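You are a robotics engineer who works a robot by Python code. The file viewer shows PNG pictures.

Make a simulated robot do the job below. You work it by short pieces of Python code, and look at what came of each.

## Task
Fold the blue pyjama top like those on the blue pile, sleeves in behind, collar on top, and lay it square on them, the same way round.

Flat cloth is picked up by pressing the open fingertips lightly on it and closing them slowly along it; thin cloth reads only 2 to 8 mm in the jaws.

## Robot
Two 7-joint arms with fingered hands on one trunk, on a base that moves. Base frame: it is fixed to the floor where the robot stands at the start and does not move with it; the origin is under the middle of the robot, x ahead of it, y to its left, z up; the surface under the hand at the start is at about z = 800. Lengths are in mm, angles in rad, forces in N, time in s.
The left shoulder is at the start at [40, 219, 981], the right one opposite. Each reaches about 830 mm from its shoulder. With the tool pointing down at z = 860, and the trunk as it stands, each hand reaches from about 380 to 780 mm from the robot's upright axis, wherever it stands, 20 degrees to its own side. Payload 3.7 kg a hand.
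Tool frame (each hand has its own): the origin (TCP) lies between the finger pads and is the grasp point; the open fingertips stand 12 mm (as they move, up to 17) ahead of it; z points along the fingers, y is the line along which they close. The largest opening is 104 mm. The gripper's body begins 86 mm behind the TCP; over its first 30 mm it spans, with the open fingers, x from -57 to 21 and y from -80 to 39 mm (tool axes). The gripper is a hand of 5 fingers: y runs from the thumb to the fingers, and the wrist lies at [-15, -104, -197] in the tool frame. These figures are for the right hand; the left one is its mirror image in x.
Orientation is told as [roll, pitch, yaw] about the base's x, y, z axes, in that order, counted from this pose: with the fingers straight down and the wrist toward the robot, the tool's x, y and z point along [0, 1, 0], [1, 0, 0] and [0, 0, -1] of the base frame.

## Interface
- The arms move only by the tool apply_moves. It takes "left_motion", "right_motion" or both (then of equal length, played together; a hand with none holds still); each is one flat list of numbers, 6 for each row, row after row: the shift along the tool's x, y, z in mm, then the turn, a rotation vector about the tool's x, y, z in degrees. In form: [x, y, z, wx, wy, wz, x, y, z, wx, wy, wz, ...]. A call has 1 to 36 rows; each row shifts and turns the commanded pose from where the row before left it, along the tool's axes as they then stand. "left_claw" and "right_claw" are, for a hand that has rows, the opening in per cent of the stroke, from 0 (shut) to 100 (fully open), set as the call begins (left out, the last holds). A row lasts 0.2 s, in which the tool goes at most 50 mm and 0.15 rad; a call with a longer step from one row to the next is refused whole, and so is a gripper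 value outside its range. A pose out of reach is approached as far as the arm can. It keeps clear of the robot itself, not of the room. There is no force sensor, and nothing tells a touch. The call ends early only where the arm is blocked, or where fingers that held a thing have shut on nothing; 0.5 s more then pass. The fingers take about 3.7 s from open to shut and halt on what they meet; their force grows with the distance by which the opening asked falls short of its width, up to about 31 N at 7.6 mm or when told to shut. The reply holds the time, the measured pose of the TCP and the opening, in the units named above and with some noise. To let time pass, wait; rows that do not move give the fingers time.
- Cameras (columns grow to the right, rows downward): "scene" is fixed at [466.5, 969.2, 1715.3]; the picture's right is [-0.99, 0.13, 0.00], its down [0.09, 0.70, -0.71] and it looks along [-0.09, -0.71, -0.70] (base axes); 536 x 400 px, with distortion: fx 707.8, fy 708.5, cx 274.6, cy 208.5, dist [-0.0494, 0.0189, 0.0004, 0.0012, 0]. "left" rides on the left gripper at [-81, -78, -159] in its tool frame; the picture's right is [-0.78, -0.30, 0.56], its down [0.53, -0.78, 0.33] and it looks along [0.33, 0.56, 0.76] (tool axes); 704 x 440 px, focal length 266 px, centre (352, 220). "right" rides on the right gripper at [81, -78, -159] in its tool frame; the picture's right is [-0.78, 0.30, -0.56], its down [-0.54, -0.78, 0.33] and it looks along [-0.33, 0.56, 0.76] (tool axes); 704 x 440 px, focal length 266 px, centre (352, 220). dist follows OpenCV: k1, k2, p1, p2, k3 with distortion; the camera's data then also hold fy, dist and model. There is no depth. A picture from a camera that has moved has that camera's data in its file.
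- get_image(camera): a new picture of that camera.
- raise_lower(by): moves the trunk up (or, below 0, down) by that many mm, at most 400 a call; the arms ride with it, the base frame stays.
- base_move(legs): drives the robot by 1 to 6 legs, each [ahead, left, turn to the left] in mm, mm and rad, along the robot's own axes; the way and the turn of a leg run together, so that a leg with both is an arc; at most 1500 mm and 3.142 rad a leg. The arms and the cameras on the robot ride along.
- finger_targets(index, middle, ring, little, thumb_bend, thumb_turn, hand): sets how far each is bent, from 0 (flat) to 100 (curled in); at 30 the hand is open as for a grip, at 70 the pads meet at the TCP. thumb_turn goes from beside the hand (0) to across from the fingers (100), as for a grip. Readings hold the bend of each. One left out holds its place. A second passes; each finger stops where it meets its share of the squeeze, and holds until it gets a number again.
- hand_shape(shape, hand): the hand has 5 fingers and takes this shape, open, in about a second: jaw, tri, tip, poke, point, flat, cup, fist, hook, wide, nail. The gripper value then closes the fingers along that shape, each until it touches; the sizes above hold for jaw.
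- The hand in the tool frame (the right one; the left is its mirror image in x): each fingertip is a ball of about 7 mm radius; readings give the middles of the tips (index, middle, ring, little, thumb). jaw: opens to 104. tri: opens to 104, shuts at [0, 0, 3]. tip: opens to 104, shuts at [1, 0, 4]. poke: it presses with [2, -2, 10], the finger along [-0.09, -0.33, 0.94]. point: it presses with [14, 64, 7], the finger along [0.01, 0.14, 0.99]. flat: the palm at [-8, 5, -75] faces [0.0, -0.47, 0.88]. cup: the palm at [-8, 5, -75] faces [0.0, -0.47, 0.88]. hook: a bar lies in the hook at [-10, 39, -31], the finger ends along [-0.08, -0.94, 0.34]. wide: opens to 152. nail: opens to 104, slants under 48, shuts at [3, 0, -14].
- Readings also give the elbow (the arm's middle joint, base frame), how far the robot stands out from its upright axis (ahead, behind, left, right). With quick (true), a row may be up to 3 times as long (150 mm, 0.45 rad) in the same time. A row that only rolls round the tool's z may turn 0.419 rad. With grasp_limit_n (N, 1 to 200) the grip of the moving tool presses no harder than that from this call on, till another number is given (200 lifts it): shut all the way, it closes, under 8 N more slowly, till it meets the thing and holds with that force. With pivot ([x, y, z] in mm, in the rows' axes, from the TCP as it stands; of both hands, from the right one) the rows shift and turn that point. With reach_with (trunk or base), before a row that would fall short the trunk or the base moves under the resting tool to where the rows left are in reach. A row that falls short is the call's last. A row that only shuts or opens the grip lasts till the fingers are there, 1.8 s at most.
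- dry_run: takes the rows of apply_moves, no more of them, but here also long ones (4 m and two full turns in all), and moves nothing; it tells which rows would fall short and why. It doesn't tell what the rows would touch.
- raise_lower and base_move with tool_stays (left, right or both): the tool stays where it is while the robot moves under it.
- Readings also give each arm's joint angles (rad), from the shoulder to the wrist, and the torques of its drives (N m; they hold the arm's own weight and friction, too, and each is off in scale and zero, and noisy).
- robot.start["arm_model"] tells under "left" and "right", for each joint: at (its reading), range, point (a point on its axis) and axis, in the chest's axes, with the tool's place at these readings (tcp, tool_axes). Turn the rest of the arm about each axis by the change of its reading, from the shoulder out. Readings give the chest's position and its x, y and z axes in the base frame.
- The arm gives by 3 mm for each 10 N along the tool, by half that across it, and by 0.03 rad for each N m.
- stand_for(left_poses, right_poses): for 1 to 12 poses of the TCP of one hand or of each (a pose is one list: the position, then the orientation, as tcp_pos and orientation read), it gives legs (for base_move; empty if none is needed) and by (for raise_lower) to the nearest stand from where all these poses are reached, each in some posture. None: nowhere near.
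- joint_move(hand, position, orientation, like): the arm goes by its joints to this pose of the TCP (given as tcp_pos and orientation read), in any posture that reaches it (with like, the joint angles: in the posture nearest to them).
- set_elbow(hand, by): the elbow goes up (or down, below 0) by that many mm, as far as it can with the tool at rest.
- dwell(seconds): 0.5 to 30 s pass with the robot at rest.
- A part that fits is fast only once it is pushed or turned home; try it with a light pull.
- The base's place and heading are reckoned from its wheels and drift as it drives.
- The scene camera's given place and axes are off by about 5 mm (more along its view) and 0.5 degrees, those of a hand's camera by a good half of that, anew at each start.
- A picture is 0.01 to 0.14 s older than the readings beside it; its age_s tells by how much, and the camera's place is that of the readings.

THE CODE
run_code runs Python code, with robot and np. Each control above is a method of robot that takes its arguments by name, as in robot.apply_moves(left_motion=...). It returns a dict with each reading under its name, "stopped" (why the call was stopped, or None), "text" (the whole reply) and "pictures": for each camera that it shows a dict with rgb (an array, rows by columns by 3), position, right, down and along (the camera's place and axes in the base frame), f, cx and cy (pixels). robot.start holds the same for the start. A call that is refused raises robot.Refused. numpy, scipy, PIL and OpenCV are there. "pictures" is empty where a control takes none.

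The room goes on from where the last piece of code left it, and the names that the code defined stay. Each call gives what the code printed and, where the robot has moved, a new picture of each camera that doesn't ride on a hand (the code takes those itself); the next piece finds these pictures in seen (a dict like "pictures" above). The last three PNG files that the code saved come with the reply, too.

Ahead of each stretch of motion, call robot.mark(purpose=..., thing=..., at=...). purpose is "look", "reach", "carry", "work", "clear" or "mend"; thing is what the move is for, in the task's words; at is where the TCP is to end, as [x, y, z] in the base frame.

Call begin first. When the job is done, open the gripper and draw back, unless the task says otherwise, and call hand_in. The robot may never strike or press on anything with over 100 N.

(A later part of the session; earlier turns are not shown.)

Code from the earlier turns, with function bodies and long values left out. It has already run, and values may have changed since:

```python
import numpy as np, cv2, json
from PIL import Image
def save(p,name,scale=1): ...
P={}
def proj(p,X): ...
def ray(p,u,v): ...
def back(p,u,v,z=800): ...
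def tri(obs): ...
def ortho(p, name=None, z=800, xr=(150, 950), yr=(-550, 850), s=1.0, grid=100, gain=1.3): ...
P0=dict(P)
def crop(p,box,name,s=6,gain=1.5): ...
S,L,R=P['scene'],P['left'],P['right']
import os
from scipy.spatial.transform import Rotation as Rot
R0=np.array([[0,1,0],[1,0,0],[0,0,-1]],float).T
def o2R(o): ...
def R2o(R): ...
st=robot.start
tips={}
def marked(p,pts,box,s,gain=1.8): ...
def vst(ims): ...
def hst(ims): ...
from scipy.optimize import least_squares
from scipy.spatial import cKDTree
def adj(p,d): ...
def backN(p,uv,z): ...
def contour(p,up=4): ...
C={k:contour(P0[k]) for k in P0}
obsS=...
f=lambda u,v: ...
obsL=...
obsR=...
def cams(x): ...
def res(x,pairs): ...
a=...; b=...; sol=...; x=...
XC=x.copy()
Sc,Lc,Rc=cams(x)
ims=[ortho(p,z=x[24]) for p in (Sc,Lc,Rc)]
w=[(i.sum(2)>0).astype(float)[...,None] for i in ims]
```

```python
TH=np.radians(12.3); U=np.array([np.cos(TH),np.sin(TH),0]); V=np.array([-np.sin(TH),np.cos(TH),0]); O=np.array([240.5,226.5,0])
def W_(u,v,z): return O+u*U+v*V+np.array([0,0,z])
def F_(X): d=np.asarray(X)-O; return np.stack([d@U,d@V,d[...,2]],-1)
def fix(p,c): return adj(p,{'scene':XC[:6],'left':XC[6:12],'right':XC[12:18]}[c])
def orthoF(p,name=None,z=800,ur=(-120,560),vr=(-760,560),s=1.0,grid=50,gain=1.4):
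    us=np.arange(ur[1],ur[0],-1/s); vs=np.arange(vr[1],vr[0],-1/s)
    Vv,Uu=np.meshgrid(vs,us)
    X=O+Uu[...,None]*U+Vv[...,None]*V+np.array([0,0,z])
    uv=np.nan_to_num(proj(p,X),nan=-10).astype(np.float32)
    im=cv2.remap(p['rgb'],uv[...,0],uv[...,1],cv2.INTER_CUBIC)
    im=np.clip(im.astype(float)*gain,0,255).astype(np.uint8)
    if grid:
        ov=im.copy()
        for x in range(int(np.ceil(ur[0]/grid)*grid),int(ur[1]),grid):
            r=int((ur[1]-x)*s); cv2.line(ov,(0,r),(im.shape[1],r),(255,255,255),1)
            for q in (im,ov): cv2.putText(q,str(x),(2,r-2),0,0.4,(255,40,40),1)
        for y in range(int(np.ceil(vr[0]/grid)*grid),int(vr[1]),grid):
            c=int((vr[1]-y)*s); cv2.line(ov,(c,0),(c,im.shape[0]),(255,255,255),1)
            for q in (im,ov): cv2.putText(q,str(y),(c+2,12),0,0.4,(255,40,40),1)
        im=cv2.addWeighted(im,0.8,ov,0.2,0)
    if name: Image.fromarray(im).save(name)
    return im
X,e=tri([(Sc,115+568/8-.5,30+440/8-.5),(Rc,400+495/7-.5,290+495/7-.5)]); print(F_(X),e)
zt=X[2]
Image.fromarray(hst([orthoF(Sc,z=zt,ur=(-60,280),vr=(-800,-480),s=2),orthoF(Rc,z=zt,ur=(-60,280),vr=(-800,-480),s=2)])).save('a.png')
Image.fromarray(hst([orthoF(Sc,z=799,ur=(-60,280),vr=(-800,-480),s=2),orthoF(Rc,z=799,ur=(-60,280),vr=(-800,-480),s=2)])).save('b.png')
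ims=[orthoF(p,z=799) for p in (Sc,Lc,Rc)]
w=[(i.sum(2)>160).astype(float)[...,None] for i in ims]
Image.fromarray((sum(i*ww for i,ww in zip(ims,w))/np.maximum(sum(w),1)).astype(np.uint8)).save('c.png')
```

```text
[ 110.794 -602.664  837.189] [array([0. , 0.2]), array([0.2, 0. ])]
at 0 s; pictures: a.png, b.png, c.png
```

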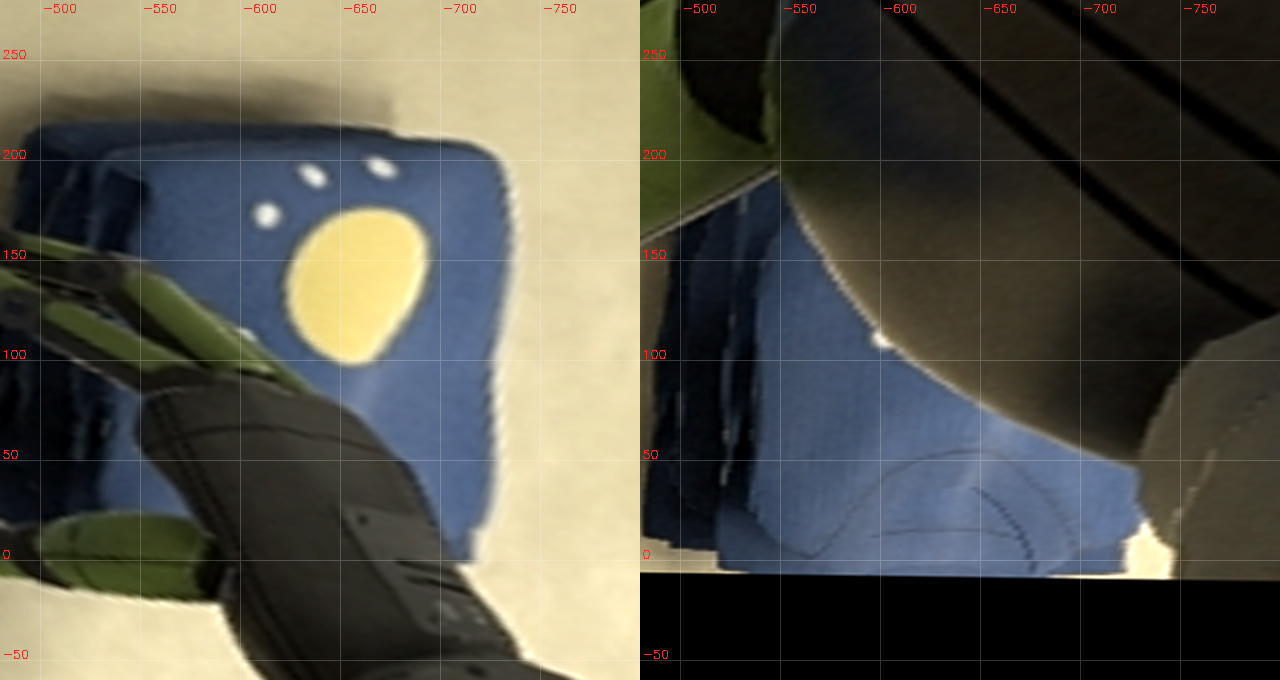

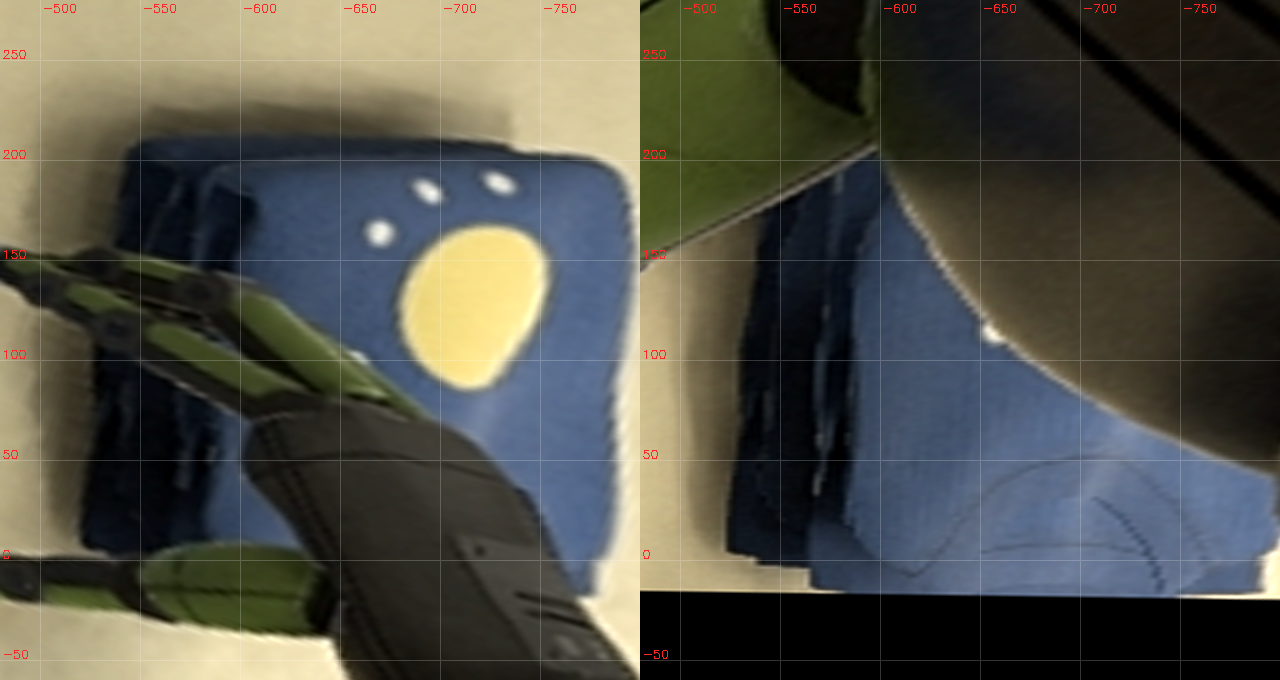

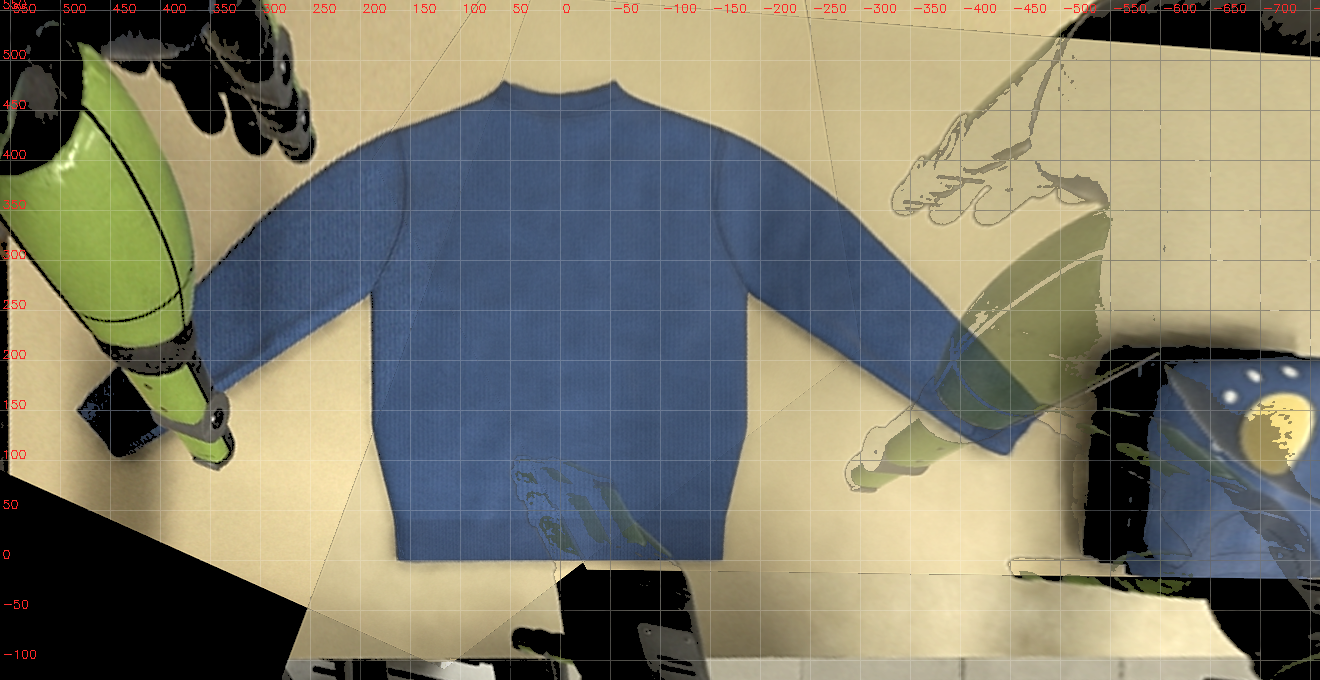

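```python
AM=robot.start['arm_model']
def rotm(a,t):
    K=np.array([[0,-a[2],a[1]],[a[2],0,-a[0]],[-a[1],a[0],0]]); return np.eye(3)+np.sin(t)*K+(1-np.cos(t))*K@K
MD={}
for h in AM:
    m=AM[h]; ax=np.array(m['axis']); ax/=np.linalg.norm(ax,axis=1)[:,None]
    T=np.array(m['tool_axes']).T; u_,_,v_=np.linalg.svd(T)
    MD[h]=dict(at=np.array(m['at']),rg=np.array(m['range']),pt=np.array(m['point']),ax=ax,tcp=np.array(m['tcp']),T=u_@v_)
def fk(h,q):
    m=MD[h]; Rr=np.eye(3); t=np.zeros(3); pts=[];axs=[]
    for i in range(7):
        pts.append(Rr@m['pt'][i]+t); axs.append(Rr@m['ax'][i])
        Ri=rotm(m['ax'][i],q[i]-m['at'][i]); t=t+Rr@(m['pt'][i]-Ri@m['pt'][i]); Rr=Rr@Ri
    return Rr@m['tcp']+t,Rr@m['T'],np.array(pts),np.array(axs)
def ik(h,p,Rt,q0,it=60,cen=0.0):
    m=MD[h]; q=np.array(q0,float); lo,hi=m['rg'][:,0]+.03,m['rg'][:,1]-.03
    for k in range(it):
        x,Rr,pts,axs=fk(h,q); e=np.r_[(p-x)/300,Rot.from_matrix(Rt@Rr.T).as_rotvec()]
        if np.linalg.norm(e)<1e-3 and (cen==0 or k>25): break
        J=np.vstack([np.cross(axs,x-pts).T/300,axs.T]); w=np.ones(7)
        for _ in range(2):
            Jw=J*w; Ji=Jw.T@np.linalg.inv(Jw@Jw.T+1e-3*np.eye(6)); dq=w*(Ji@e)
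            if cen and k<25:
                s=(q-(lo+hi)/2)/((hi-lo)/2); dq+=w*((np.eye(7)-Ji@Jw)@(-cen*s**5))
            bad=((q<=lo)&(dq<0))|((q>=hi)&(dq>0))
            if not bad.any(): break
            w[bad]=0
        q=np.clip(q+dq*min(1,.3/(np.abs(dq).max()+1e-9)),lo,hi)
    x,Rr,pts,axs=fk(h,q)
    err=np.linalg.norm(p-x)+300*np.linalg.norm(Rot.from_matrix(Rt@Rr.T).as_rotvec())
    return q,err,pts
def Rz(a): return rotm([0,0,1],np.radians(a))
def HR(yaw,pitch=0,roll=0):
    # yaw in the top's frame; then turn about tool x (pitch) and tool y (roll), degrees
    return Rz(np.degrees(TH)+yaw)@R0@rotm([0,1,0],np.radians(roll))@rotm([1,0,0],np.radians(pitch))
def tochest(p,Rt,stand):
    u,v,hd,zc=stand; c=W_(u,v,zc); Rb=Rz(np.degrees(TH)+hd)
    return Rb.T@(p-c),Rb.T@Rt
Q0={h:np.array(st[h+'_joint angles']) for h in AM}
def chk(h,u,v,z,Rt,stand,q0=None):
    p,Rc_=tochest(W_(u,v,z),Rt,stand); q,err,pts=ik(h,p,Rc_,Q0[h] if q0 is None else q0,cen=.3)
    m=MD[h]; mar=np.minimum(q-m['rg'][:,0],m['rg'][:,1]-q)
    return f'{h[0]} ({u},{v},{z}) err {err:.0f} q {np.round(q,2)} margin {mar.min():.2f} j{mar.argmin()} elbow {np.round(pts[3]+[0,0,stand[3]])} wrist {np.round(pts[5]+[0,0,stand[3]])}'
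print(F_(np.array([0,0,0.])))
print(HR(90,0,20).round(2))
for stand in [(-283,-170,-12.3,980),(-283,-100,0,980),(-283,0,0,980)]:
    print(stand)
    print(chk('right',140,-440,812,HR(50),stand))
    print(chk('right',90,40,830,HR(100),stand))
    for ro in (0,20):
        print(ro,chk('right',385,-180,812,HR(90,0,-ro),stand)); print(ro,chk('right',385,-10,830,HR(90,0,-ro),stand))
        print(ro,chk('left',385,-180,812,HR(-90,0,ro),stand)); print(ro,chk('left',385,-10,830,HR(-90,0,ro),stand))
    print(chk('left',60,-160,812,HR(-90),stand)); print(chk('left',60,-30,830,HR(-90),stand))
    print(chk('right',60,-160,812,HR(90),stand)); print(chk('right',60,-30,830,HR(90),stand))
```

```text
[-283.231 -170.067    0.   ]
[[-0.92 -0.21 -0.33]
 [-0.2   0.98 -0.07]
 [ 0.34  0.   -0.94]]
(-283, -170, -12.3, 980)
r (140,-440,812) err 88 q [ 2.    1.03 -2.    2.06 -1.63  0.79 -2.97] margin 0.03 j6 elbow [ 205. -485. 1046.] wrist [ 386. -257. 1007.]
r (90,40,830) err 240 q [ 1.5  -0.09 -1.31  1.55 -1.85  1.08 -2.97] margin 0.03 j6 elbow [ 354. -175.  964.] wrist [ 362.  109. 1039.]
0 r (385,-180,812) err 305 q [ 1.96  0.19 -2.15  1.42 -1.84  0.22 -2.97] margin 0.03 j6 elbow [ 335. -264. 1090.] wrist [494. -40. 987.]
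0 r (385,-10,830) err 294 q [ 1.92 -0.2  -2.08  1.11 -1.56  0.29 -2.97] margin 0.03 j6 elbow [ 332. -141. 1075.] wrist [470. 106. 995.]
0 l (385,-180,812) err 118 q [-1.12  2.54  0.88  1.27  2.68 -0.81 -1.18] margin 0.03 j1 elbow [ 288.  385. 1087.] wrist [ 550.  271. 1019.]
0 l (385,-10,830) err 48 q [-1.12  2.54  0.71  0.89  2.83 -1.21 -1.45] margin 0.03 j1 elbow [ 288.  387. 1084.] wrist [ 579.  385. 1043.]
20 r (385,-180,812) err 69 q [ 1.86 -0.19 -2.54  0.67 -2.83 -0.79 -1.84] margin 0.03 j2 elbow [ 342. -152. 1052.] wrist [591. -14. 983.]
20 r (385,-10,830) err 322 q [ 2.11 -0.29 -2.39  0.99 -1.54  0.   -2.97] margin 0.03 j6 elbow [ 305. -117. 1120.] wrist [ 499.   87. 1037.]
20 l (385,-180,812) err 61 q [-1.12  2.54  0.89  1.38  2.45 -0.54 -1.17] margin 0.03 j1 elbow [ 288.  385. 1087.] wrist [ 534.  246. 1006.]
20 l (385,-10,830) err 0 q [-1.12  2.36  0.85  1.15  2.64 -0.88 -1.55] margin 0.03 j0 elbow [ 258.  429. 1072.] wrist [ 544.  389. 1020.]
l (60,-160,812) err 0 q [ 1.16  0.88 -0.99  2.29  1.56 -1.29 -0.02] margin 0.22 j3 elbow [242. 450. 906.] wrist [ 325.  188. 1009.]
l (60,-30,830) err 0 q [ 1.04  1.4  -0.82  2.33  1.95 -1.22 -0.47] margin 0.19 j3 elbow [106. 527. 959.] wrist [ 298.  315. 1027.]
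r (60,-160,812) err 198 q [ 2.03  0.49 -1.95  2.07 -1.51  0.61 -2.97] margin 0.03 j6 elbow [ 302. -355. 1101.] wrist [ 354.  -78. 1017.]
r (60,-30,830) err 181 q [ 1.87  0.11 -1.72  1.72 -1.42  0.74 -2.97] margin 0.03 j6 elbow [ 344. -238. 1070.] wrist [ 367.   52. 1031.]
(-283, -100, 0, 980)
r (140,-440,812) err 250 q [ 2.79  1.31 -2.54  2.23 -1.63  0.76 -2.97] margin 0.03 j2 elbow [  87. -525. 1061.] wrist [ 306. -331. 1078.]
r (90,40,830) err 227 q [ 1.79  0.4  -1.66  1.82 -1.52  0.82 -2.97] margin 0.03 j6 elbow [ 333. -326. 1042.] wrist [ 402.  -41. 1031.]
0 r (385,-180,812) err 271 q [ 2.21  0.28 -2.54  1.59 -2.46 -0.2  -2.09] margin 0.03 j2 elbow [ 297. -298. 1151.] wrist [ 489. -141.  994.]
0 r (385,-10,830) err 526 q [ 2.12  0.41 -2.24  1.29 -1.53  0.42 -2.97] margin 0.03 j6 elbow [ 299. -335. 1124.] wrist [ 541. -178. 1071.]
0 l (385,-180,812) err 288 q [-1.12  2.54  1.08  1.63  2.37 -0.54 -0.89] margin 0.03 j1 elbow [ 288.  383. 1090.] wrist [ 483.  172. 1031.]
0 l (385,-10,830) err 170 q [-1.12  2.54  0.96  1.3   2.66 -0.87 -1.29] margin 0.03 j1 elbow [ 288.  384. 1088.] wrist [ 546.  253. 1036.]
20 r (385,-180,812) err 70 q [ 1.92  0.25 -2.54  0.97 -2.83 -0.72 -2.01] margin 0.03 j2 elbow [ 336. -290. 1072.] wrist [ 598. -208.  967.]
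20 r (385,-10,830) err 70 q [ 1.94 -0.09 -2.54  0.84 -2.83 -0.63 -1.74] margin 0.03 j2 elbow [ 339. -183. 1079.] wrist [586. -48. 994.]
20 l (385,-180,812) err 234 q [-1.12  2.54  1.04  1.67  2.22 -0.38 -0.98] margin 0.03 j1 elbow [ 288.  383. 1090.] wrist [ 476.  170. 1016.]
20 l (385,-10,830) err 106 q [-1.12  2.54  0.95  1.38  2.55 -0.62 -1.4 ] margin 0.03 j1 elbow [ 288.  384. 1088.] wrist [ 533.  236. 1024.]
l (60,-160,812) err 73 q [-1.12  2.54  1.19  2.15  1.94 -0.56 -0.19] margin 0.03 j1 elbow [ 288.  382. 1092.] wrist [ 343.  105. 1014.]
l (60,-30,830) err 0 q [ 1.24  0.79 -1.01  2.16  1.72 -1.34 -0.26] margin 0.36 j3 elbow [266. 430. 916.] wrist [ 358.  174. 1027.]
r (60,-160,812) err 86 q [ 2.07  0.82 -2.03  2.34 -1.64  0.66 -2.97] margin 0.03 j6 elbow [ 247. -441. 1082.] wrist [ 309. -165. 1003.]
r (60,-30,830) err 74 q [ 1.83  0.47 -1.69  2.02 -1.48  0.83 -2.97] margin 0.03 j6 elbow [ 323. -347. 1052.] wrist [ 354.  -56. 1027.]
(-283, 0, 0, 980)
r (140,-440,812) err 219 q [ 2.57  1.46 -2.54  2.15 -1.71  0.96 -2.97] margin 0.03 j2 elbow [  78. -536. 1008.] wrist [ 326. -378. 1003.]
r (90,40,830) err 146 q [ 1.9   0.58 -1.77  2.08 -1.55  0.75 -2.97] margin 0.03 j6 elbow [ 302. -380. 1065.] wrist [ 354.  -93. 1029.]
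0 r (385,-180,812) err 533 q [ 1.29 -0.09 -2.54  0.06 -2.83 -1.98 -1.39] margin 0.03 j2 elbow [ 338. -182.  876.] wrist [ 618. -156.  795.]
0 r (385,-10,830) err 324 q [ 2.25  0.03 -2.54  1.58 -1.35 -0.21 -2.97] margin 0.03 j2 elbow [ 297. -219. 1166.] wrist [466. -52. 994.]
0 l (385,-180,812) err 369 q [-1.12  2.54  1.13  1.74  2.25 -0.44 -0.71] margin 0.03 j1 elbow [ 288.  383. 1091.] wrist [ 457.  150. 1032.]
0 l (385,-10,830) err 229 q [-1.12  2.54  1.04  1.47  2.56 -0.7  -1.12] margin 0.03 j1 elbow [ 288.  383. 1090.] wrist [ 516.  206. 1035.]
20 r (385,-180,812) err 90 q [ 1.8   0.36 -2.54  0.66 -2.83 -1.04 -2.09] margin 0.03 j2 elbow [ 337. -322. 1032.] wrist [ 621. -318.  958.]
20 r (385,-10,830) err 65 q [ 1.97  0.12 -2.54  0.96 -2.83 -0.67 -1.88] margin 0.03 j2 elbow [ 338. -248. 1087.] wrist [ 594. -140.  990.]
20 l (385,-180,812) err 324 q [-1.12  2.54  1.08  1.74  2.17 -0.3  -0.9 ] margin 0.03 j1 elbow [ 288.  383. 1091.] wrist [ 457.  154. 1020.]
20 l (385,-10,830) err 174 q [-1.12  2.54  1.03  1.56  2.34 -0.48 -1.13] margin 0.03 j1 elbow [ 288.  383. 1090.] wrist [ 499.  190. 1025.]
l (60,-160,812) err 195 q [-1.12  2.54  1.23  2.19  1.73 -0.43  0.02] margin 0.03 j1 elbow [ 287.  382. 1093.] wrist [ 330.  101. 1020.]
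l (60,-30,830) err 34 q [-1.12  2.54  1.24  2.12  1.99 -0.65 -0.23] margin 0.03 j1 elbow [ 287.  382. 1093.] wrist [ 350.  103. 1028.]
r (60,-160,812) err 224 q [ 0.78  0.33 -0.09  2.34 -1.49  1.98 -2.97] margin 0.03 j6 elbow [ 266. -321.  780.] wrist [ 303. -242. 1060.]
r (60,-30,830) err 80 q [ 1.53  0.76 -1.34  2.25 -1.61  1.12 -2.97] margin 0.03 j6 elbow [ 283. -427.  974.] wrist [ 324. -141. 1028.]
at 0 s; pictures: none, as the robot has not moved
```

```python
q=Q0['left']; print(fk('left',q)[0],fk('right',q)[0]); print(fk('left',q)[1],fk('right',q)[1])
rng=np.random.default_rng(0)
def multi(h,u,v,z,Rt,stand,n=40,show=4):
    p,Rc_=tochest(W_(u,v,z),Rt,stand); m=MD[h]; out=[]
    for i in range(n):
        q,err,pts=ik(h,p,Rc_,rng.uniform(m['rg'][:,0],m['rg'][:,1]),it=70,cen=.3)
        if err<2:
            mar=np.minimum(q-m['rg'][:,0],m['rg'][:,1]-q).min(); out.append((mar,q,pts))
    out.sort(key=lambda a:-a[0]); keep=[]
    for o in out:
        if all(np.abs(o[1]-k[1]).max()>1.0 for k in keep): keep.append(o)
    print(h,u,v,z,len(out))
    for mar,q,pts in keep[:show]: print('   ',round(mar,2),q.round(2),'elbow',(pts[3]+[0,0,stand[3]]).round())
stand=(-283,-100,0,980)
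multi('right',140,-440,812,HR(0),stand)
multi('right',140,-440,812,HR(50),stand)
multi('right',385,-180,812,HR(90,0,-20),stand)
multi('right',385,-180,812,HR(45,0,0),stand)
multi('right',385,-180,812,HR(0,0,0),stand)
multi('right',60,-160,812,HR(90),stand)
multi('left',60,-160,812,HR(-90),stand)
multi('left',385,-180,812,HR(-90,0,25),stand)
```

```text
[304.778 457.15   90.883] [ 304.88  -461.988   88.494]
[[-0.002  1.    -0.009]
 [ 1.     0.002  0.008]
 [ 0.008 -0.009 -1.   ]] [[ 0.002  1.    -0.009]
 [ 1.    -0.002 -0.003]
 [-0.003 -0.009 -1.   ]]
right 140 -440 812 24
    0.3 [-0.44  1.76  0.45  2.21  1.23 -1.02  0.88] elbow [  85. -531. 1034.]
    0.3 [ 1.78  1.48 -1.68  2.21  1.19 -1.17  0.81] elbow [  88. -535.  988.]
    0.3 [-0.22  1.99  0.1   2.21 -1.87  0.77 -2.16] elbow [  88. -510. 1104.]
    0.3 [ 2.31  1.46 -2.25  2.21 -1.93  1.11 -2.31] elbow [  87. -535. 1005.]
right 140 -440 812 26
    0.62 [-0.48  1.8   0.42  1.89  2.1  -0.88 -0.61] elbow [  93. -529. 1042.]
    0.62 [ 1.91  1.46 -1.84  1.89  1.93 -1.04 -0.51] elbow [  94. -534.  993.]
    0.62 [ 0.56  1.27 -0.26  1.89  1.69 -1.36 -0.43] elbow [ 109. -522.  905.]
    0.57 [-0.31  2.    0.1   1.89 -0.77  0.71  2.35] elbow [ 100. -509. 1100.]
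right 385 -180 812 19
    0.73 [ 1.61  0.33 -1.57  0.81 -1.07  1.05  1.82] elbow [ 347. -304.  992.]
    0.73 [ 1.61  0.32 -1.56  0.81  2.06 -1.05 -1.32] elbow [ 347. -304.  991.]
    0.45 [ 1.24  0.05 -0.3   0.81  0.9  -1.54 -1.37] elbow [ 346. -232.  895.]
    0.03 [ 1.93 -0.3   2.53  0.81  1.46  1.21  0.99] elbow [ 333. -140. 1072.]
right 385 -180 812 10
    0.72 [ 1.58  0.32 -1.47  0.88  1.66 -1.03 -0.26] elbow [ 347. -303.  985.]
    0.48 [ 1.24  0.08 -0.43  0.89  0.76 -1.45 -0.43] elbow [ 345. -237.  893.]
    0.25 [ 1.83  0.27 -2.09  0.89 -0.86  0.79  2.75] elbow [ 342. -290. 1050.]
    0.23 [ 1.27  0.14 -0.59  0.89 -2.23  1.4   2.77] elbow [ 346. -254.  903.]
right 385 -180 812 13
    0.7 [ 1.63  0.3  -1.58  1.11  1.12 -1.18  0.91] elbow [ 349. -295.  998.]
    0.7 [ 1.64  0.3  -1.6   1.11 -2.    1.17 -2.23] elbow [ 348. -295. 1001.]
    0.34 [ 1.12 -0.06 -0.37  1.11  0.11 -1.57  0.36] elbow [ 332. -195.  859.]
right 60 -160 812 21
    0.36 [ 1.73  0.83 -1.65  2.16  1.87 -0.92 -0.32] elbow [ 265. -443. 1014.]
    0.19 [ 1.77  0.83 -1.69  2.16 -1.25  0.9   2.81] elbow [ 265. -442. 1022.]
    0.15 [-0.97  2.42  0.97  2.16  2.2  -0.61 -0.55] elbow [ 252. -419. 1110.]
    0.1 [ 0.91  0.53 -0.66  2.16 -1.65  1.66  2.91] elbow [ 270. -372.  821.]
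left 60 -160 812 15
    0.51 [ 1.38  0.41 -1.27  2.    1.51 -1.2  -0.01] elbow [334. 326. 931.]
    0.3 [ 2.29  0.22 -2.27  2.   -0.51  0.32  2.47] elbow [ 283.  272. 1179.]
    0.04 [ 2.51 -0.02 -2.53  2.   -2.42 -0.36 -1.75] elbow [ 239.  200. 1228.]
    0.03 [ 0.87  0.06 -0.69  2.   -2.    1.83  2.97] elbow [292. 225. 788.]
left 385 -180 812 18
    0.38 [ 1.64 -0.02 -1.7   0.65 -1.06  0.86  1.95] elbow [ 356.  190. 1001.]
    0.37 [ 1.51 -0.03 -1.3   0.65  1.64 -0.99 -1.14] elbow [356. 188. 968.]
at 0 s; pictures: none, as the robot has not moved
```

```python
LOG=[]
def brief(r,hands=('left','right')):
    global last
    last=r; LOG.append({k:v for k,v in r.items() if k!='pictures'})
    print('t',r.get('t'),'stopped',r.get('stopped'))
    for h in hands:
        if h+'_tcp_pos' in r:
            Rm=Rz(-np.degrees(TH))@o2R(r[h+'_orientation'])
            print(' ',h,'uvz',F_(np.array(r[h+'_tcp_pos'])).round(1),'rpy',np.degrees(R2o(Rm)).round(1),'w',r[h+'_width'],'q',np.round(r[h+'_joint angles'],2),'elbow',F_(np.array(r[h+'_elbow'])).round())
def pic(c):
    return fix(robot.get_image(camera=c)['pictures'][c],c)
print('table corner',F_(back(Sc,230,13,799)), 'left end',F_(back(Lc,546/2,645/2,799)))
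def leg_to(u,v,hd=0):
    x,y,a=last['robot x, y, heading']; d=W_(u,v,0)[:2]-[x,y]; th=TH+np.radians(hd)-a
    d=rotm([0,0,1],-a-th/2)[:2,:2]@d/np.sinc(th/2/np.pi)
    return [float(d[0]),float(d[1]),float(th)]
last=dict(st); last['robot x, y, heading']=[1,0,0.002]
leg=leg_to(-290,0); print(leg)
robot.mark(purpose='reach',thing='blue pyjama top',at=W_(132,59,1022).tolist())
r=robot.base_move(legs=[leg]); brief(r); print(r['text'])
P={c:pic(c) for c in ['scene','left','right']}
orthoF(P['left'],'a.png',z=799); orthoF(P['right'],'b.png',z=799)
```

```text
table corner [ -95.377 -938.438  799.   ] left end [313.488 554.261 799.   ]
[-25.824179804285713, 168.81402082693054, 0.21267549799530255]
t 2.2 stopped None
  left uvz [  14.4  464.8 1068.2] rpy [0.  0.5 0.1] w 103.6 q [ 0.71  1.95  0.03  1.78  1.96 -1.6   0.2 ] elbow [-313.  517. 1083.]
  right uvz [ 131.7   61.9 1023.3] rpy [-0.4  0.2 -0.4] w 103.6 q [ 2.08  0.12 -1.33  1.61 -1.7   1.8  -1.68] elbow [  24. -236. 1140.]
t: 2.2
left_tcp_pos: [155.6, 683.7, 1068.2]
left_orientation: [0.0, 0.009, 0.216]
left_width: 103.6
left_shape: jaw
left_bend: [30.0, 30.0, 30.0, 30.0, 30.0, 97.0]
left_fingertips: [[-6.0, 57.5, 2.7], [11.2, 59.3, 4.0], [27.8, 59.4, 0.2], [43.0, 57.3, -18.7], [-0.1, -59.0, 2.4]]
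left_joint angles: [0.712, 1.95, 0.031, 1.775, 1.96, -1.599, 0.201]
left_joint torques: [2.23, 9.95, 3.83, -1.43, -0.04, 0.92, -0.04]
left_elbow: [-175.1, 665.1, 1083.1]
right_tcp_pos: [356.0, 315.0, 1023.3]
right_orientation: [-0.007, 0.003, 0.208]
right_width: 103.6
right_shape: jaw
right_bend: [30.0, 30.0, 30.0, 30.0, 30.0, 97.0]
right_fingertips: [[5.4, 58.4, 3.4], [-10.7, 59.5, 4.6], [-27.6, 58.4, 0.6], [-43.3, 57.2, -18.4], [0.7, -59.3, 2.1]]
right_joint angles: [2.084, 0.124, -1.333, 1.609, -1.695, 1.805, -1.682]
right_joint torques: [12.59, 3.15, 5.55, -1.55, -0.54, -0.36, -0.08]
right_elbow: [314.0, 1.0, 1139.9]
trunk travel left (down, up): [-217.0, 254.0]
robot x, y, heading: [-45.9, 167.5, 0.214]
stands out: [500.0, 430.0, 580.0, 290.0]
chest position: [-44.4, 170.0, 979.9]
chest axes: [[0.977, 0.2135, 0.0], [-0.2135, 0.977, -0.0022], [-0.0004, 0.0021, 1.0]]
at 2 s; pictures: scene, a.png, b.png
```

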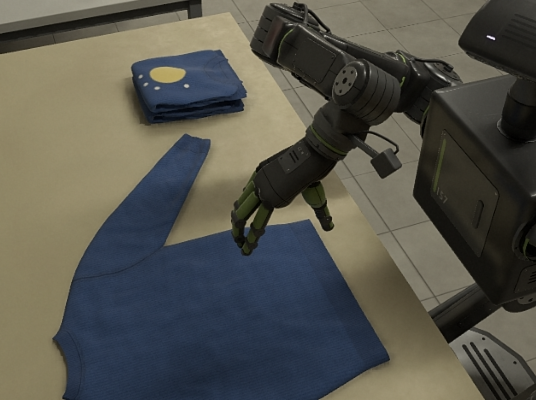

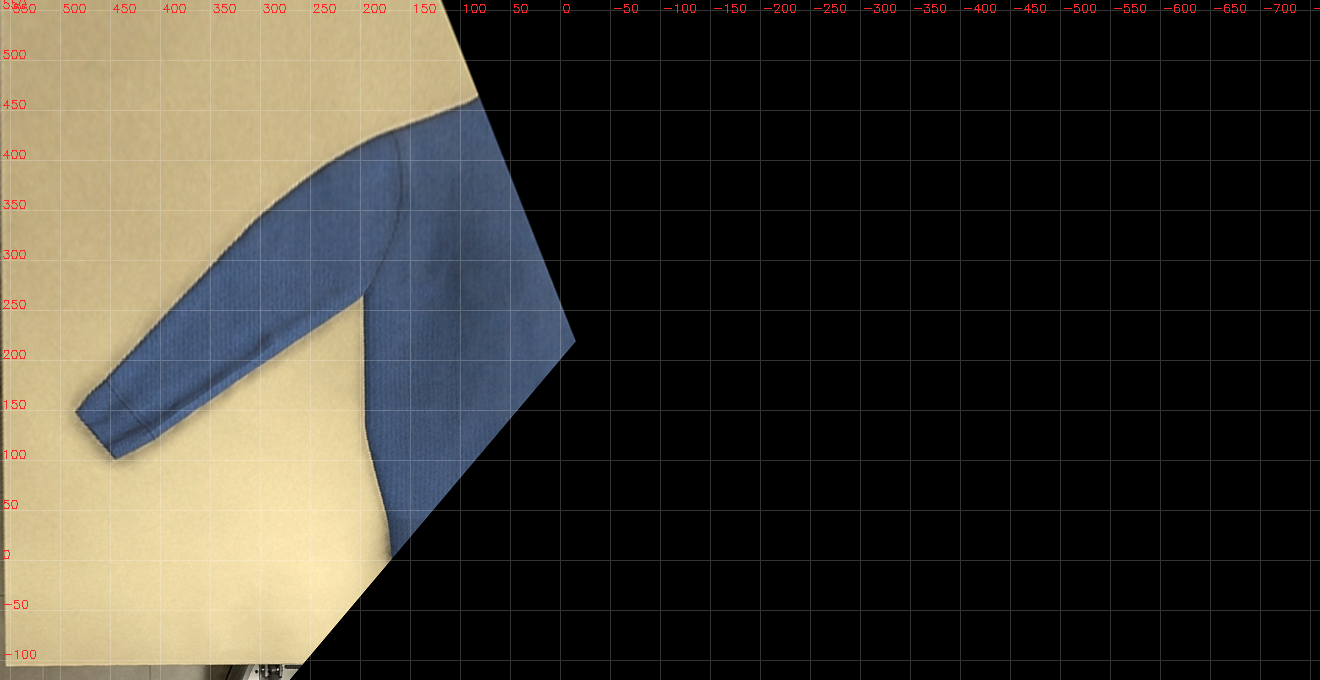

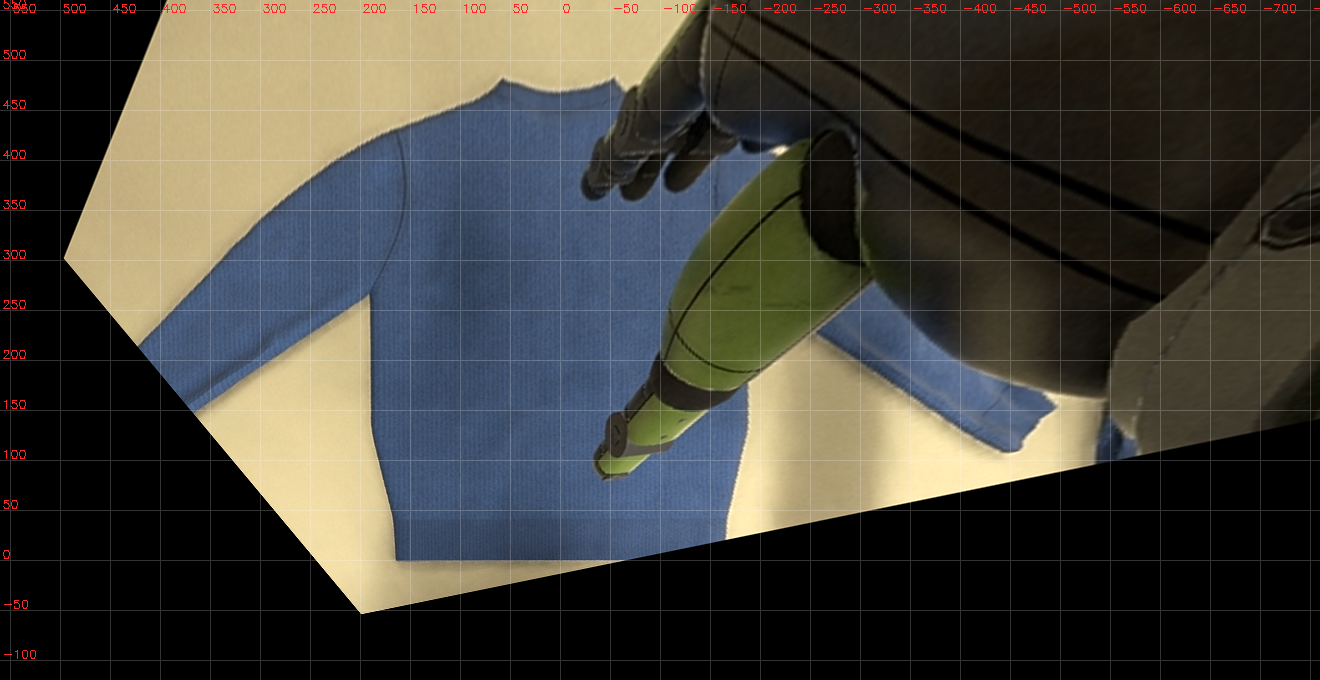

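```python
PILE0=P['scene']; P1=dict(P)
crop(PILE0,(115,35,265,140),'a.png',8,1.7)
Image.fromarray(hst([orthoF(PILE0,z=838,ur=(-60,280),vr=(-800,-400),s=1.7),orthoF(PILE0,z=799,ur=(-60,280),vr=(-800,-400),s=1.7)])).save('b.png')
stand=(-292,3,0,980)
qr=[1.9,1.46,-1.84,1.89,1.93,-1.04,-0.51]
for a in [(145,-445,930,HR(52)),(145,-445,808,HR(52)),(130,-200,1000,HR(80)),(90,20,830,HR(115)),(90,20,830,HR(115,30)),(90,20,830,HR(115,-30)),(360,-170,810,HR(75,0,-15)),(360,-170,810,HR(90,0,-20)),(360,-20,830,HR(90,0,-20)),(360,-20,830,HR(105,0,-25))]:
    print(chk('right',*a,stand,qr))
print(HR(0,30).round(2))
for a in [(70,-150,810,HR(-90)),(70,-150,810,HR(-80)),(70,-30,830,HR(-90)),(145,445,808,HR(-52))]:
    print(chk('left',*a,stand,[1.38,0.41,-1.27,2.,1.51,-1.2,-0.01]))
```

```text
r (145,-445,930) err 0 q [ 1.78  1.37 -1.33  1.41  2.01 -1.57 -0.76] margin 0.44 j5 elbow [ 120. -528. 1001.] wrist [ 385. -540. 1127.]
r (145,-445,808) err 0 q [ 1.46  1.47 -1.37  1.52  2.05 -1.25 -0.91] margin 0.76 j5 elbow [  92. -535.  978.] wrist [ 385. -540. 1005.]
r (130,-200,1000) err 0 q [ 1.86  0.95 -1.24  1.64  2.16 -1.56 -0.52] margin 0.44 j5 elbow [ 229. -469. 1042.] wrist [ 419. -308. 1197.]
r (90,20,830) err 0 q [ 1.48  0.43 -1.31  1.72  1.96 -1.32 -0.74] margin 0.68 j5 elbow [ 335. -337.  960.] wrist [ 440.  -71. 1027.]
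r (90,20,830) err 0 q [ 1.79  0.18 -1.59  1.67  1.85 -1.46 -0.52] margin 0.54 j5 elbow [ 348. -259. 1049.] wrist [ 392.   31. 1053.]
r (90,20,830) err 0 q [ 1.05  0.49 -0.92  1.65  2.11 -1.32 -1.01] margin 0.69 j5 elbow [ 295. -356.  847.] wrist [ 476. -148.  949.]
r (360,-170,810) err 0 q [ 1.46  0.55 -1.24  1.02  1.71 -1.16 -1.  ] margin 0.85 j5 elbow [ 320. -370.  956.] wrist [ 590. -264. 1004.]
r (360,-170,810) err 0 q [ 1.43  0.52 -1.16  0.94  1.78 -1.25 -1.35] margin 0.76 j5 elbow [ 323. -363.  949.] wrist [ 599. -277. 1001.]
r (360,-20,830) err 0 q [ 1.5   0.24 -1.23  0.89  1.68 -1.16 -1.12] margin 0.64 j1 elbow [ 352. -277.  965.] wrist [ 599. -127. 1021.]
r (360,-20,830) err 0 q [ 1.48  0.21 -1.14  0.79  1.76 -1.25 -1.49] margin 0.61 j1 elbow [ 353. -269.  958.] wrist [ 612. -142. 1015.]
[[-0.21  0.85 -0.49]
 [ 0.98  0.18 -0.11]
 [ 0.   -0.5  -0.87]]
l (70,-150,810) err 0 q [ 1.46  0.13 -1.36  1.71  1.49 -1.13 -0.01] margin 0.53 j1 elbow [355. 238. 949.] wrist [ 377.  -49. 1007.]
l (70,-150,810) err 0 q [ 1.48  0.14 -1.39  1.78  1.36 -1.12  0.26] margin 0.54 j1 elbow [356. 242. 957.] wrist [ 359.  -47. 1007.]
l (70,-30,830) err 0 q [ 1.44  0.49 -1.26  1.97  1.63 -1.2  -0.11] margin 0.54 j3 elbow [327. 350. 950.] wrist [ 377.   71. 1027.]
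l (145,445,808) err 0 q [ 1.1   1.45 -0.97  1.53  2.01 -1.28 -0.89] margin 0.73 j5 elbow [ 94. 530. 967.] wrist [ 384.  534. 1005.]
at 2 s; pictures: a.png, b.png
```

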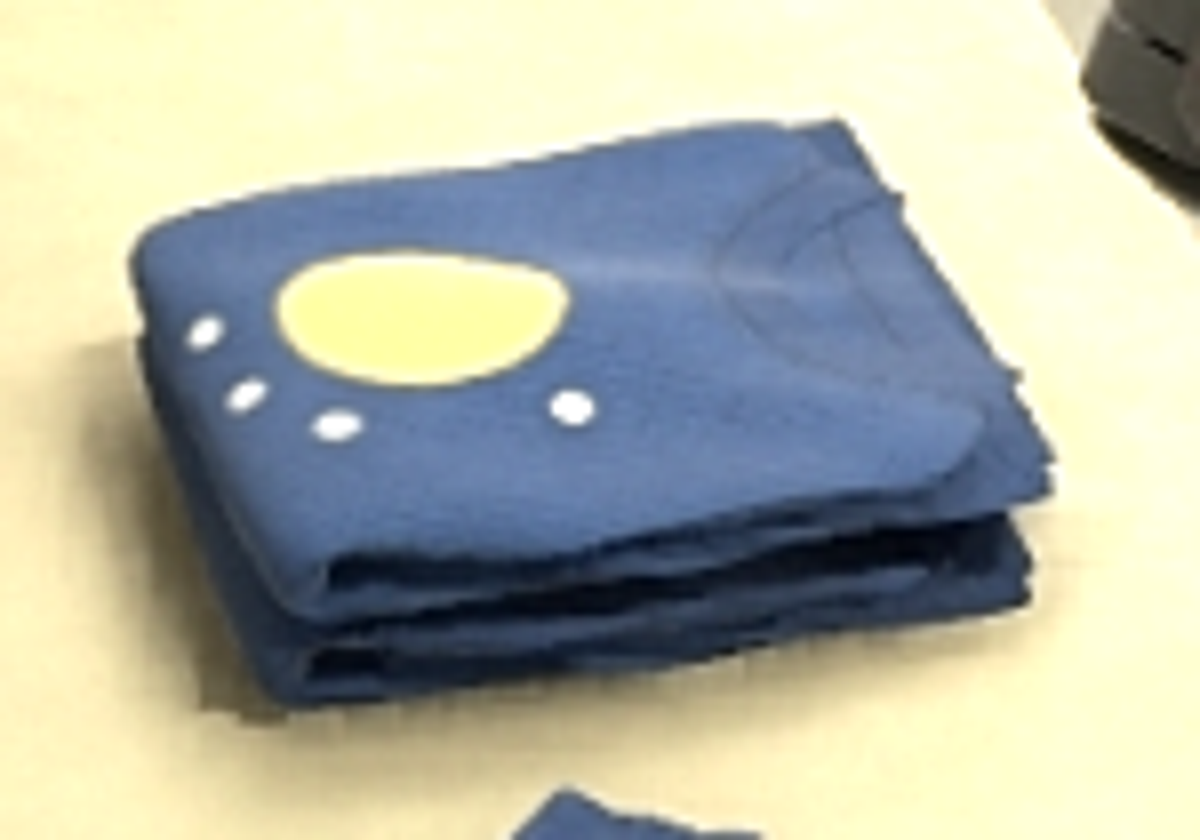

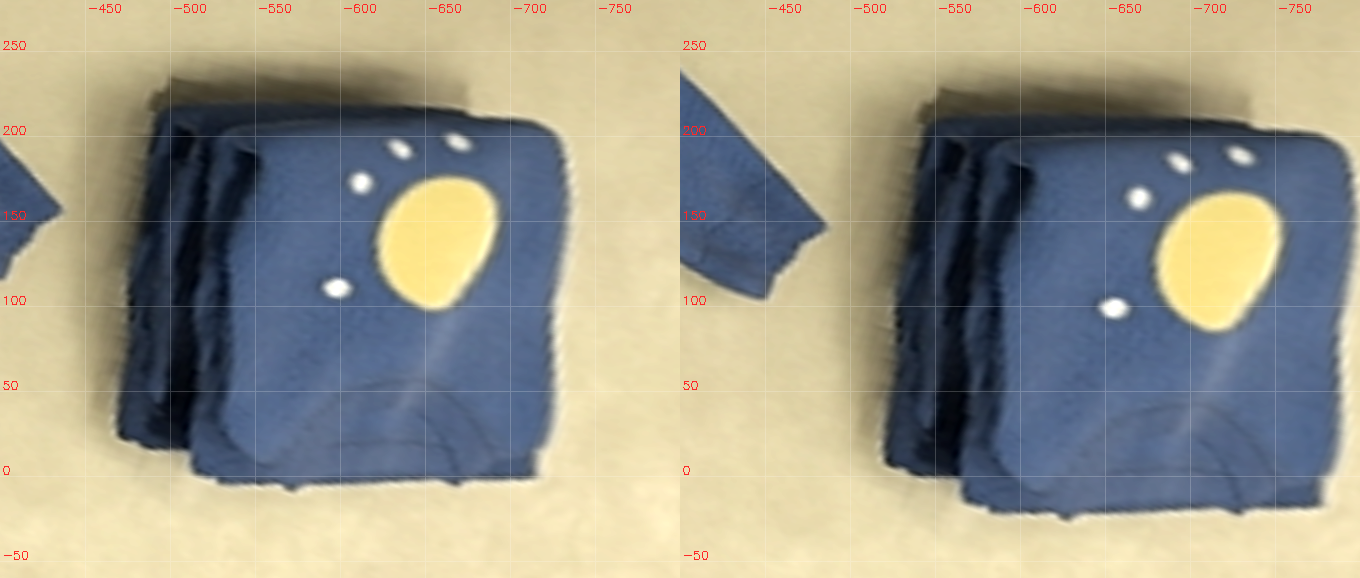

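```python
CMD={h:(np.array(last[h+'_tcp_pos']),o2R(last[h+'_orientation'])) for h in AM}
robot.mark(purpose='reach',thing='right sleeve cuff of the blue pyjama top',at=W_(141,-448,810).tolist())
p=W_(141,-440,930); Rt=HR(51)
r=robot.joint_move(hand='right',position=p.tolist(),orientation=R2o(Rt).tolist(),like=[1.6,1.37,-1.2,1.41,2.01,-1.57,-0.76]); brief(r)
CMD['right']=(p,Rt)
P={c:pic(c) for c in ['scene','left','right']}
save(P['right'],'a.png',2); orthoF(P['right'],'b.png',z=799,ur=(0,350),vr=(-650,-250),s=2.5)
print(r['right_joint torques'],r['right_fingertips'],r['chest position'])
```

```text
t 7.5 stopped None
  left uvz [  14.   464.2 1068.6] rpy [0.1 0.5 0.1] w 103.6 q [ 0.72  1.94  0.03  1.77  1.96 -1.6   0.2 ] elbow [-312.  518. 1081.]
  right uvz [ 140.5 -439.9  930.1] rpy [-0.2  0.  50.9] w 103.6 q [ 1.6   1.38 -1.1   1.45  1.97 -1.59 -0.72] elbow [-173. -525.  992.]
[9.27, -0.35, 5.82, 0.84, 0.67, 0.25, -0.09] [[5.4, 58.4, 3.4], [-10.7, 59.5, 4.6], [-27.6, 58.4, 0.6], [-43.3, 57.2, -18.4], [0.7, -59.3, 2.1]] [-44.5, 167.7, 980.0]
at 7 s; pictures: scene, a.png, b.png
```

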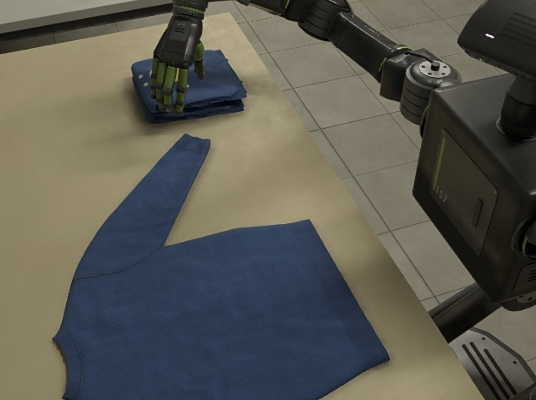

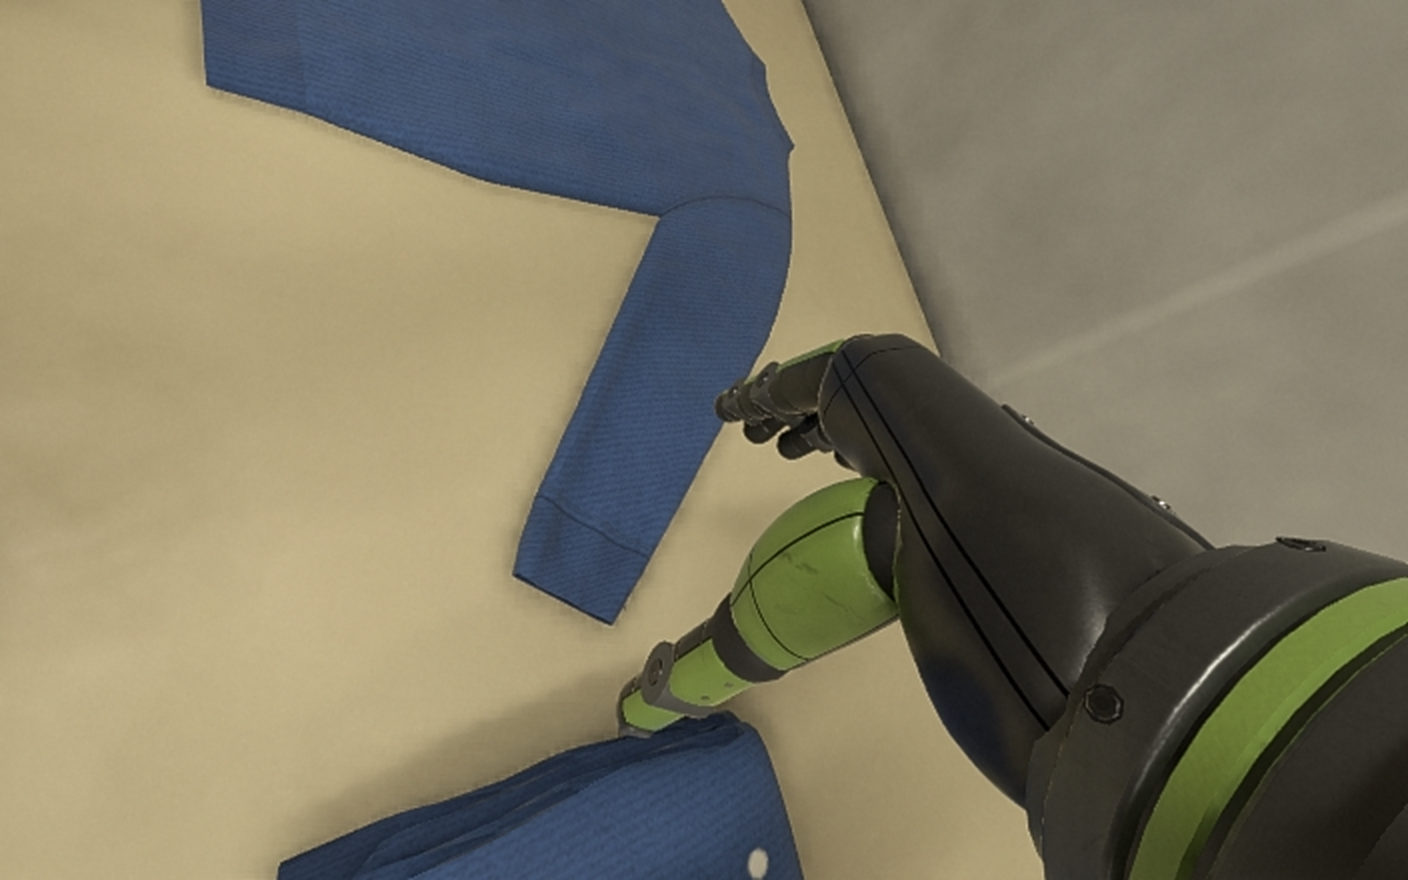

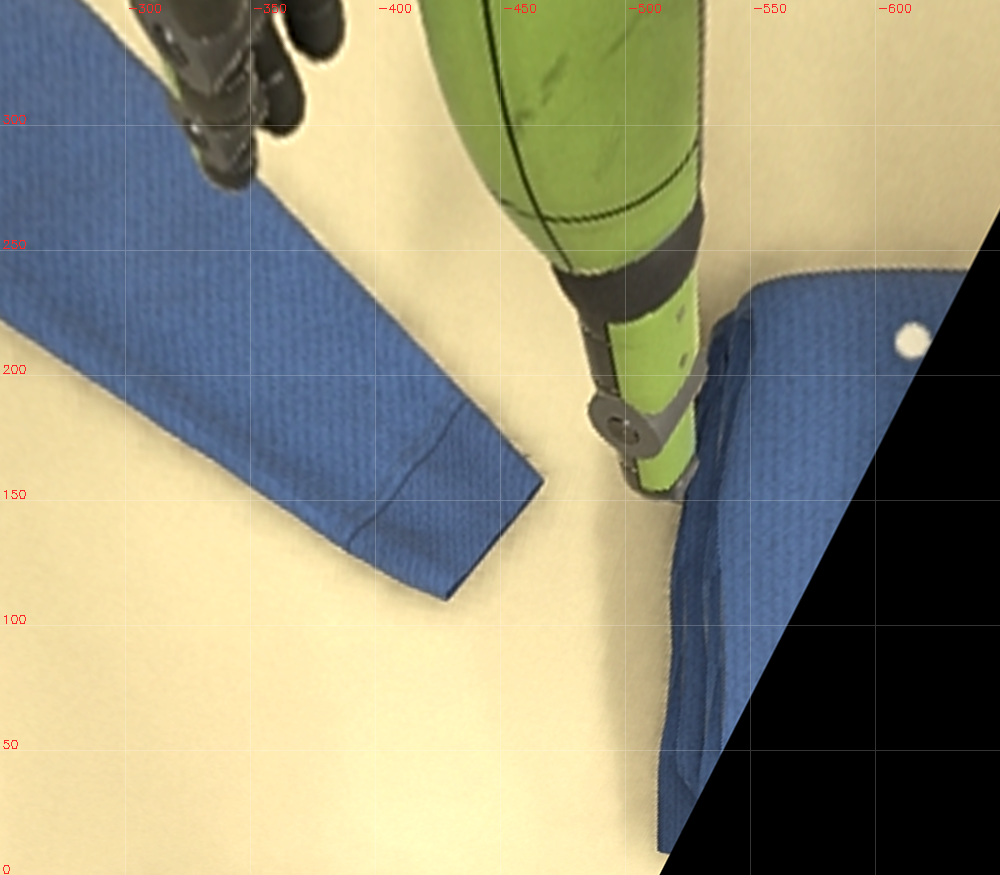

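```python
P2=dict(P); Rr2=P['right']; h2=lambda u,v:(u/2-.25,v/2-.25)
for n,uv in dict(hemR=(207,86),pitR=(660,216),collarR=(794,148),collarL=(765,66),cuff1=(514,574),cuff2=(612,625),pile=(279,863)).items():
    print(n,F_(back(Rr2,*h2(*uv),799)).round(1))
for n,a,b in [('cuff1',(514,574),(526,349)),('hemR',(207,86),(774,548)),('pitR',(660,216),(411,616)),('collarR',(794,148),(131,848))]:
    X,e=tri([(Rr2,*h2(*a)),(Sc,b[0]/2.5-.3,b[1]/2.5-.3)]); print(n,F_(X).round(1),e)
X,e=tri([(Rr2,*h2(612,625)),(Sc,115+568/8-.5,35+788/8-.5)]); print('cuff2',F_(X).round(1),e)
X,e=tri([(Rr2,*h2(758,863)),(Sc,115+337/8-.5,35+426/8-.5)]); print('dot',F_(X).round(1),e)
X,e=tri([(Rr2,*h2(514,574)),(Rc,*h2(790,703))]); print('cuff1 rr',F_(X).round(1),e)
Sn=P['scene']; Rm=o2R(last['right_orientation']); tp=np.array(last['right_tcp_pos'])+np.array(last['right_fingertips'])@Rm.T
Image.fromarray(marked(Sn,tp,(135,45,235,165),9)).save('a.png')
crop(Rr2,(235,225,345,325),'b.png',9,1.8)
```

```text
hemR [   3.1 -153.   799. ]
pitR [ 273.5 -172.8  799. ]
collarR [490.3 -36.1 799. ]
collarL [491.   80.9 799. ]
cuff1 [ 110.8 -428.3  799. ]
cuff2 [ 158.2 -467.7  799. ]
pile [   9.5 -512.9  799. ]
cuff1 [ 107.1 -429.6  813.5] [array([0.6, 0.1]), array([0.3, 0.1])]
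hemR [   2.5 -157.1  803.4] [array([-1.3, -0.7]), array([-0.5,  0.2])]
pitR [ 266.3 -180.1  806.7] [array([-0.4, -0.1]), array([-0.3, -0.1])]
collarR [477.2 -47.7 807.1] [array([-0., -0.]), array([-0., -0.])]
cuff2 [ 150.1 -466.3  815.1] [array([-0.7, -0.2]), array([-0.4, -0.2])]
dot [ 177.  -582.3  857.3] [array([0.9, 0.4]), array([0.3, 0.3])]
cuff1 rr [ 104.8 -429.7  818.7] [array([-0.2,  0. ]), array([ 0. , -0.1])]
at 7 s; pictures: a.png, b.png
```

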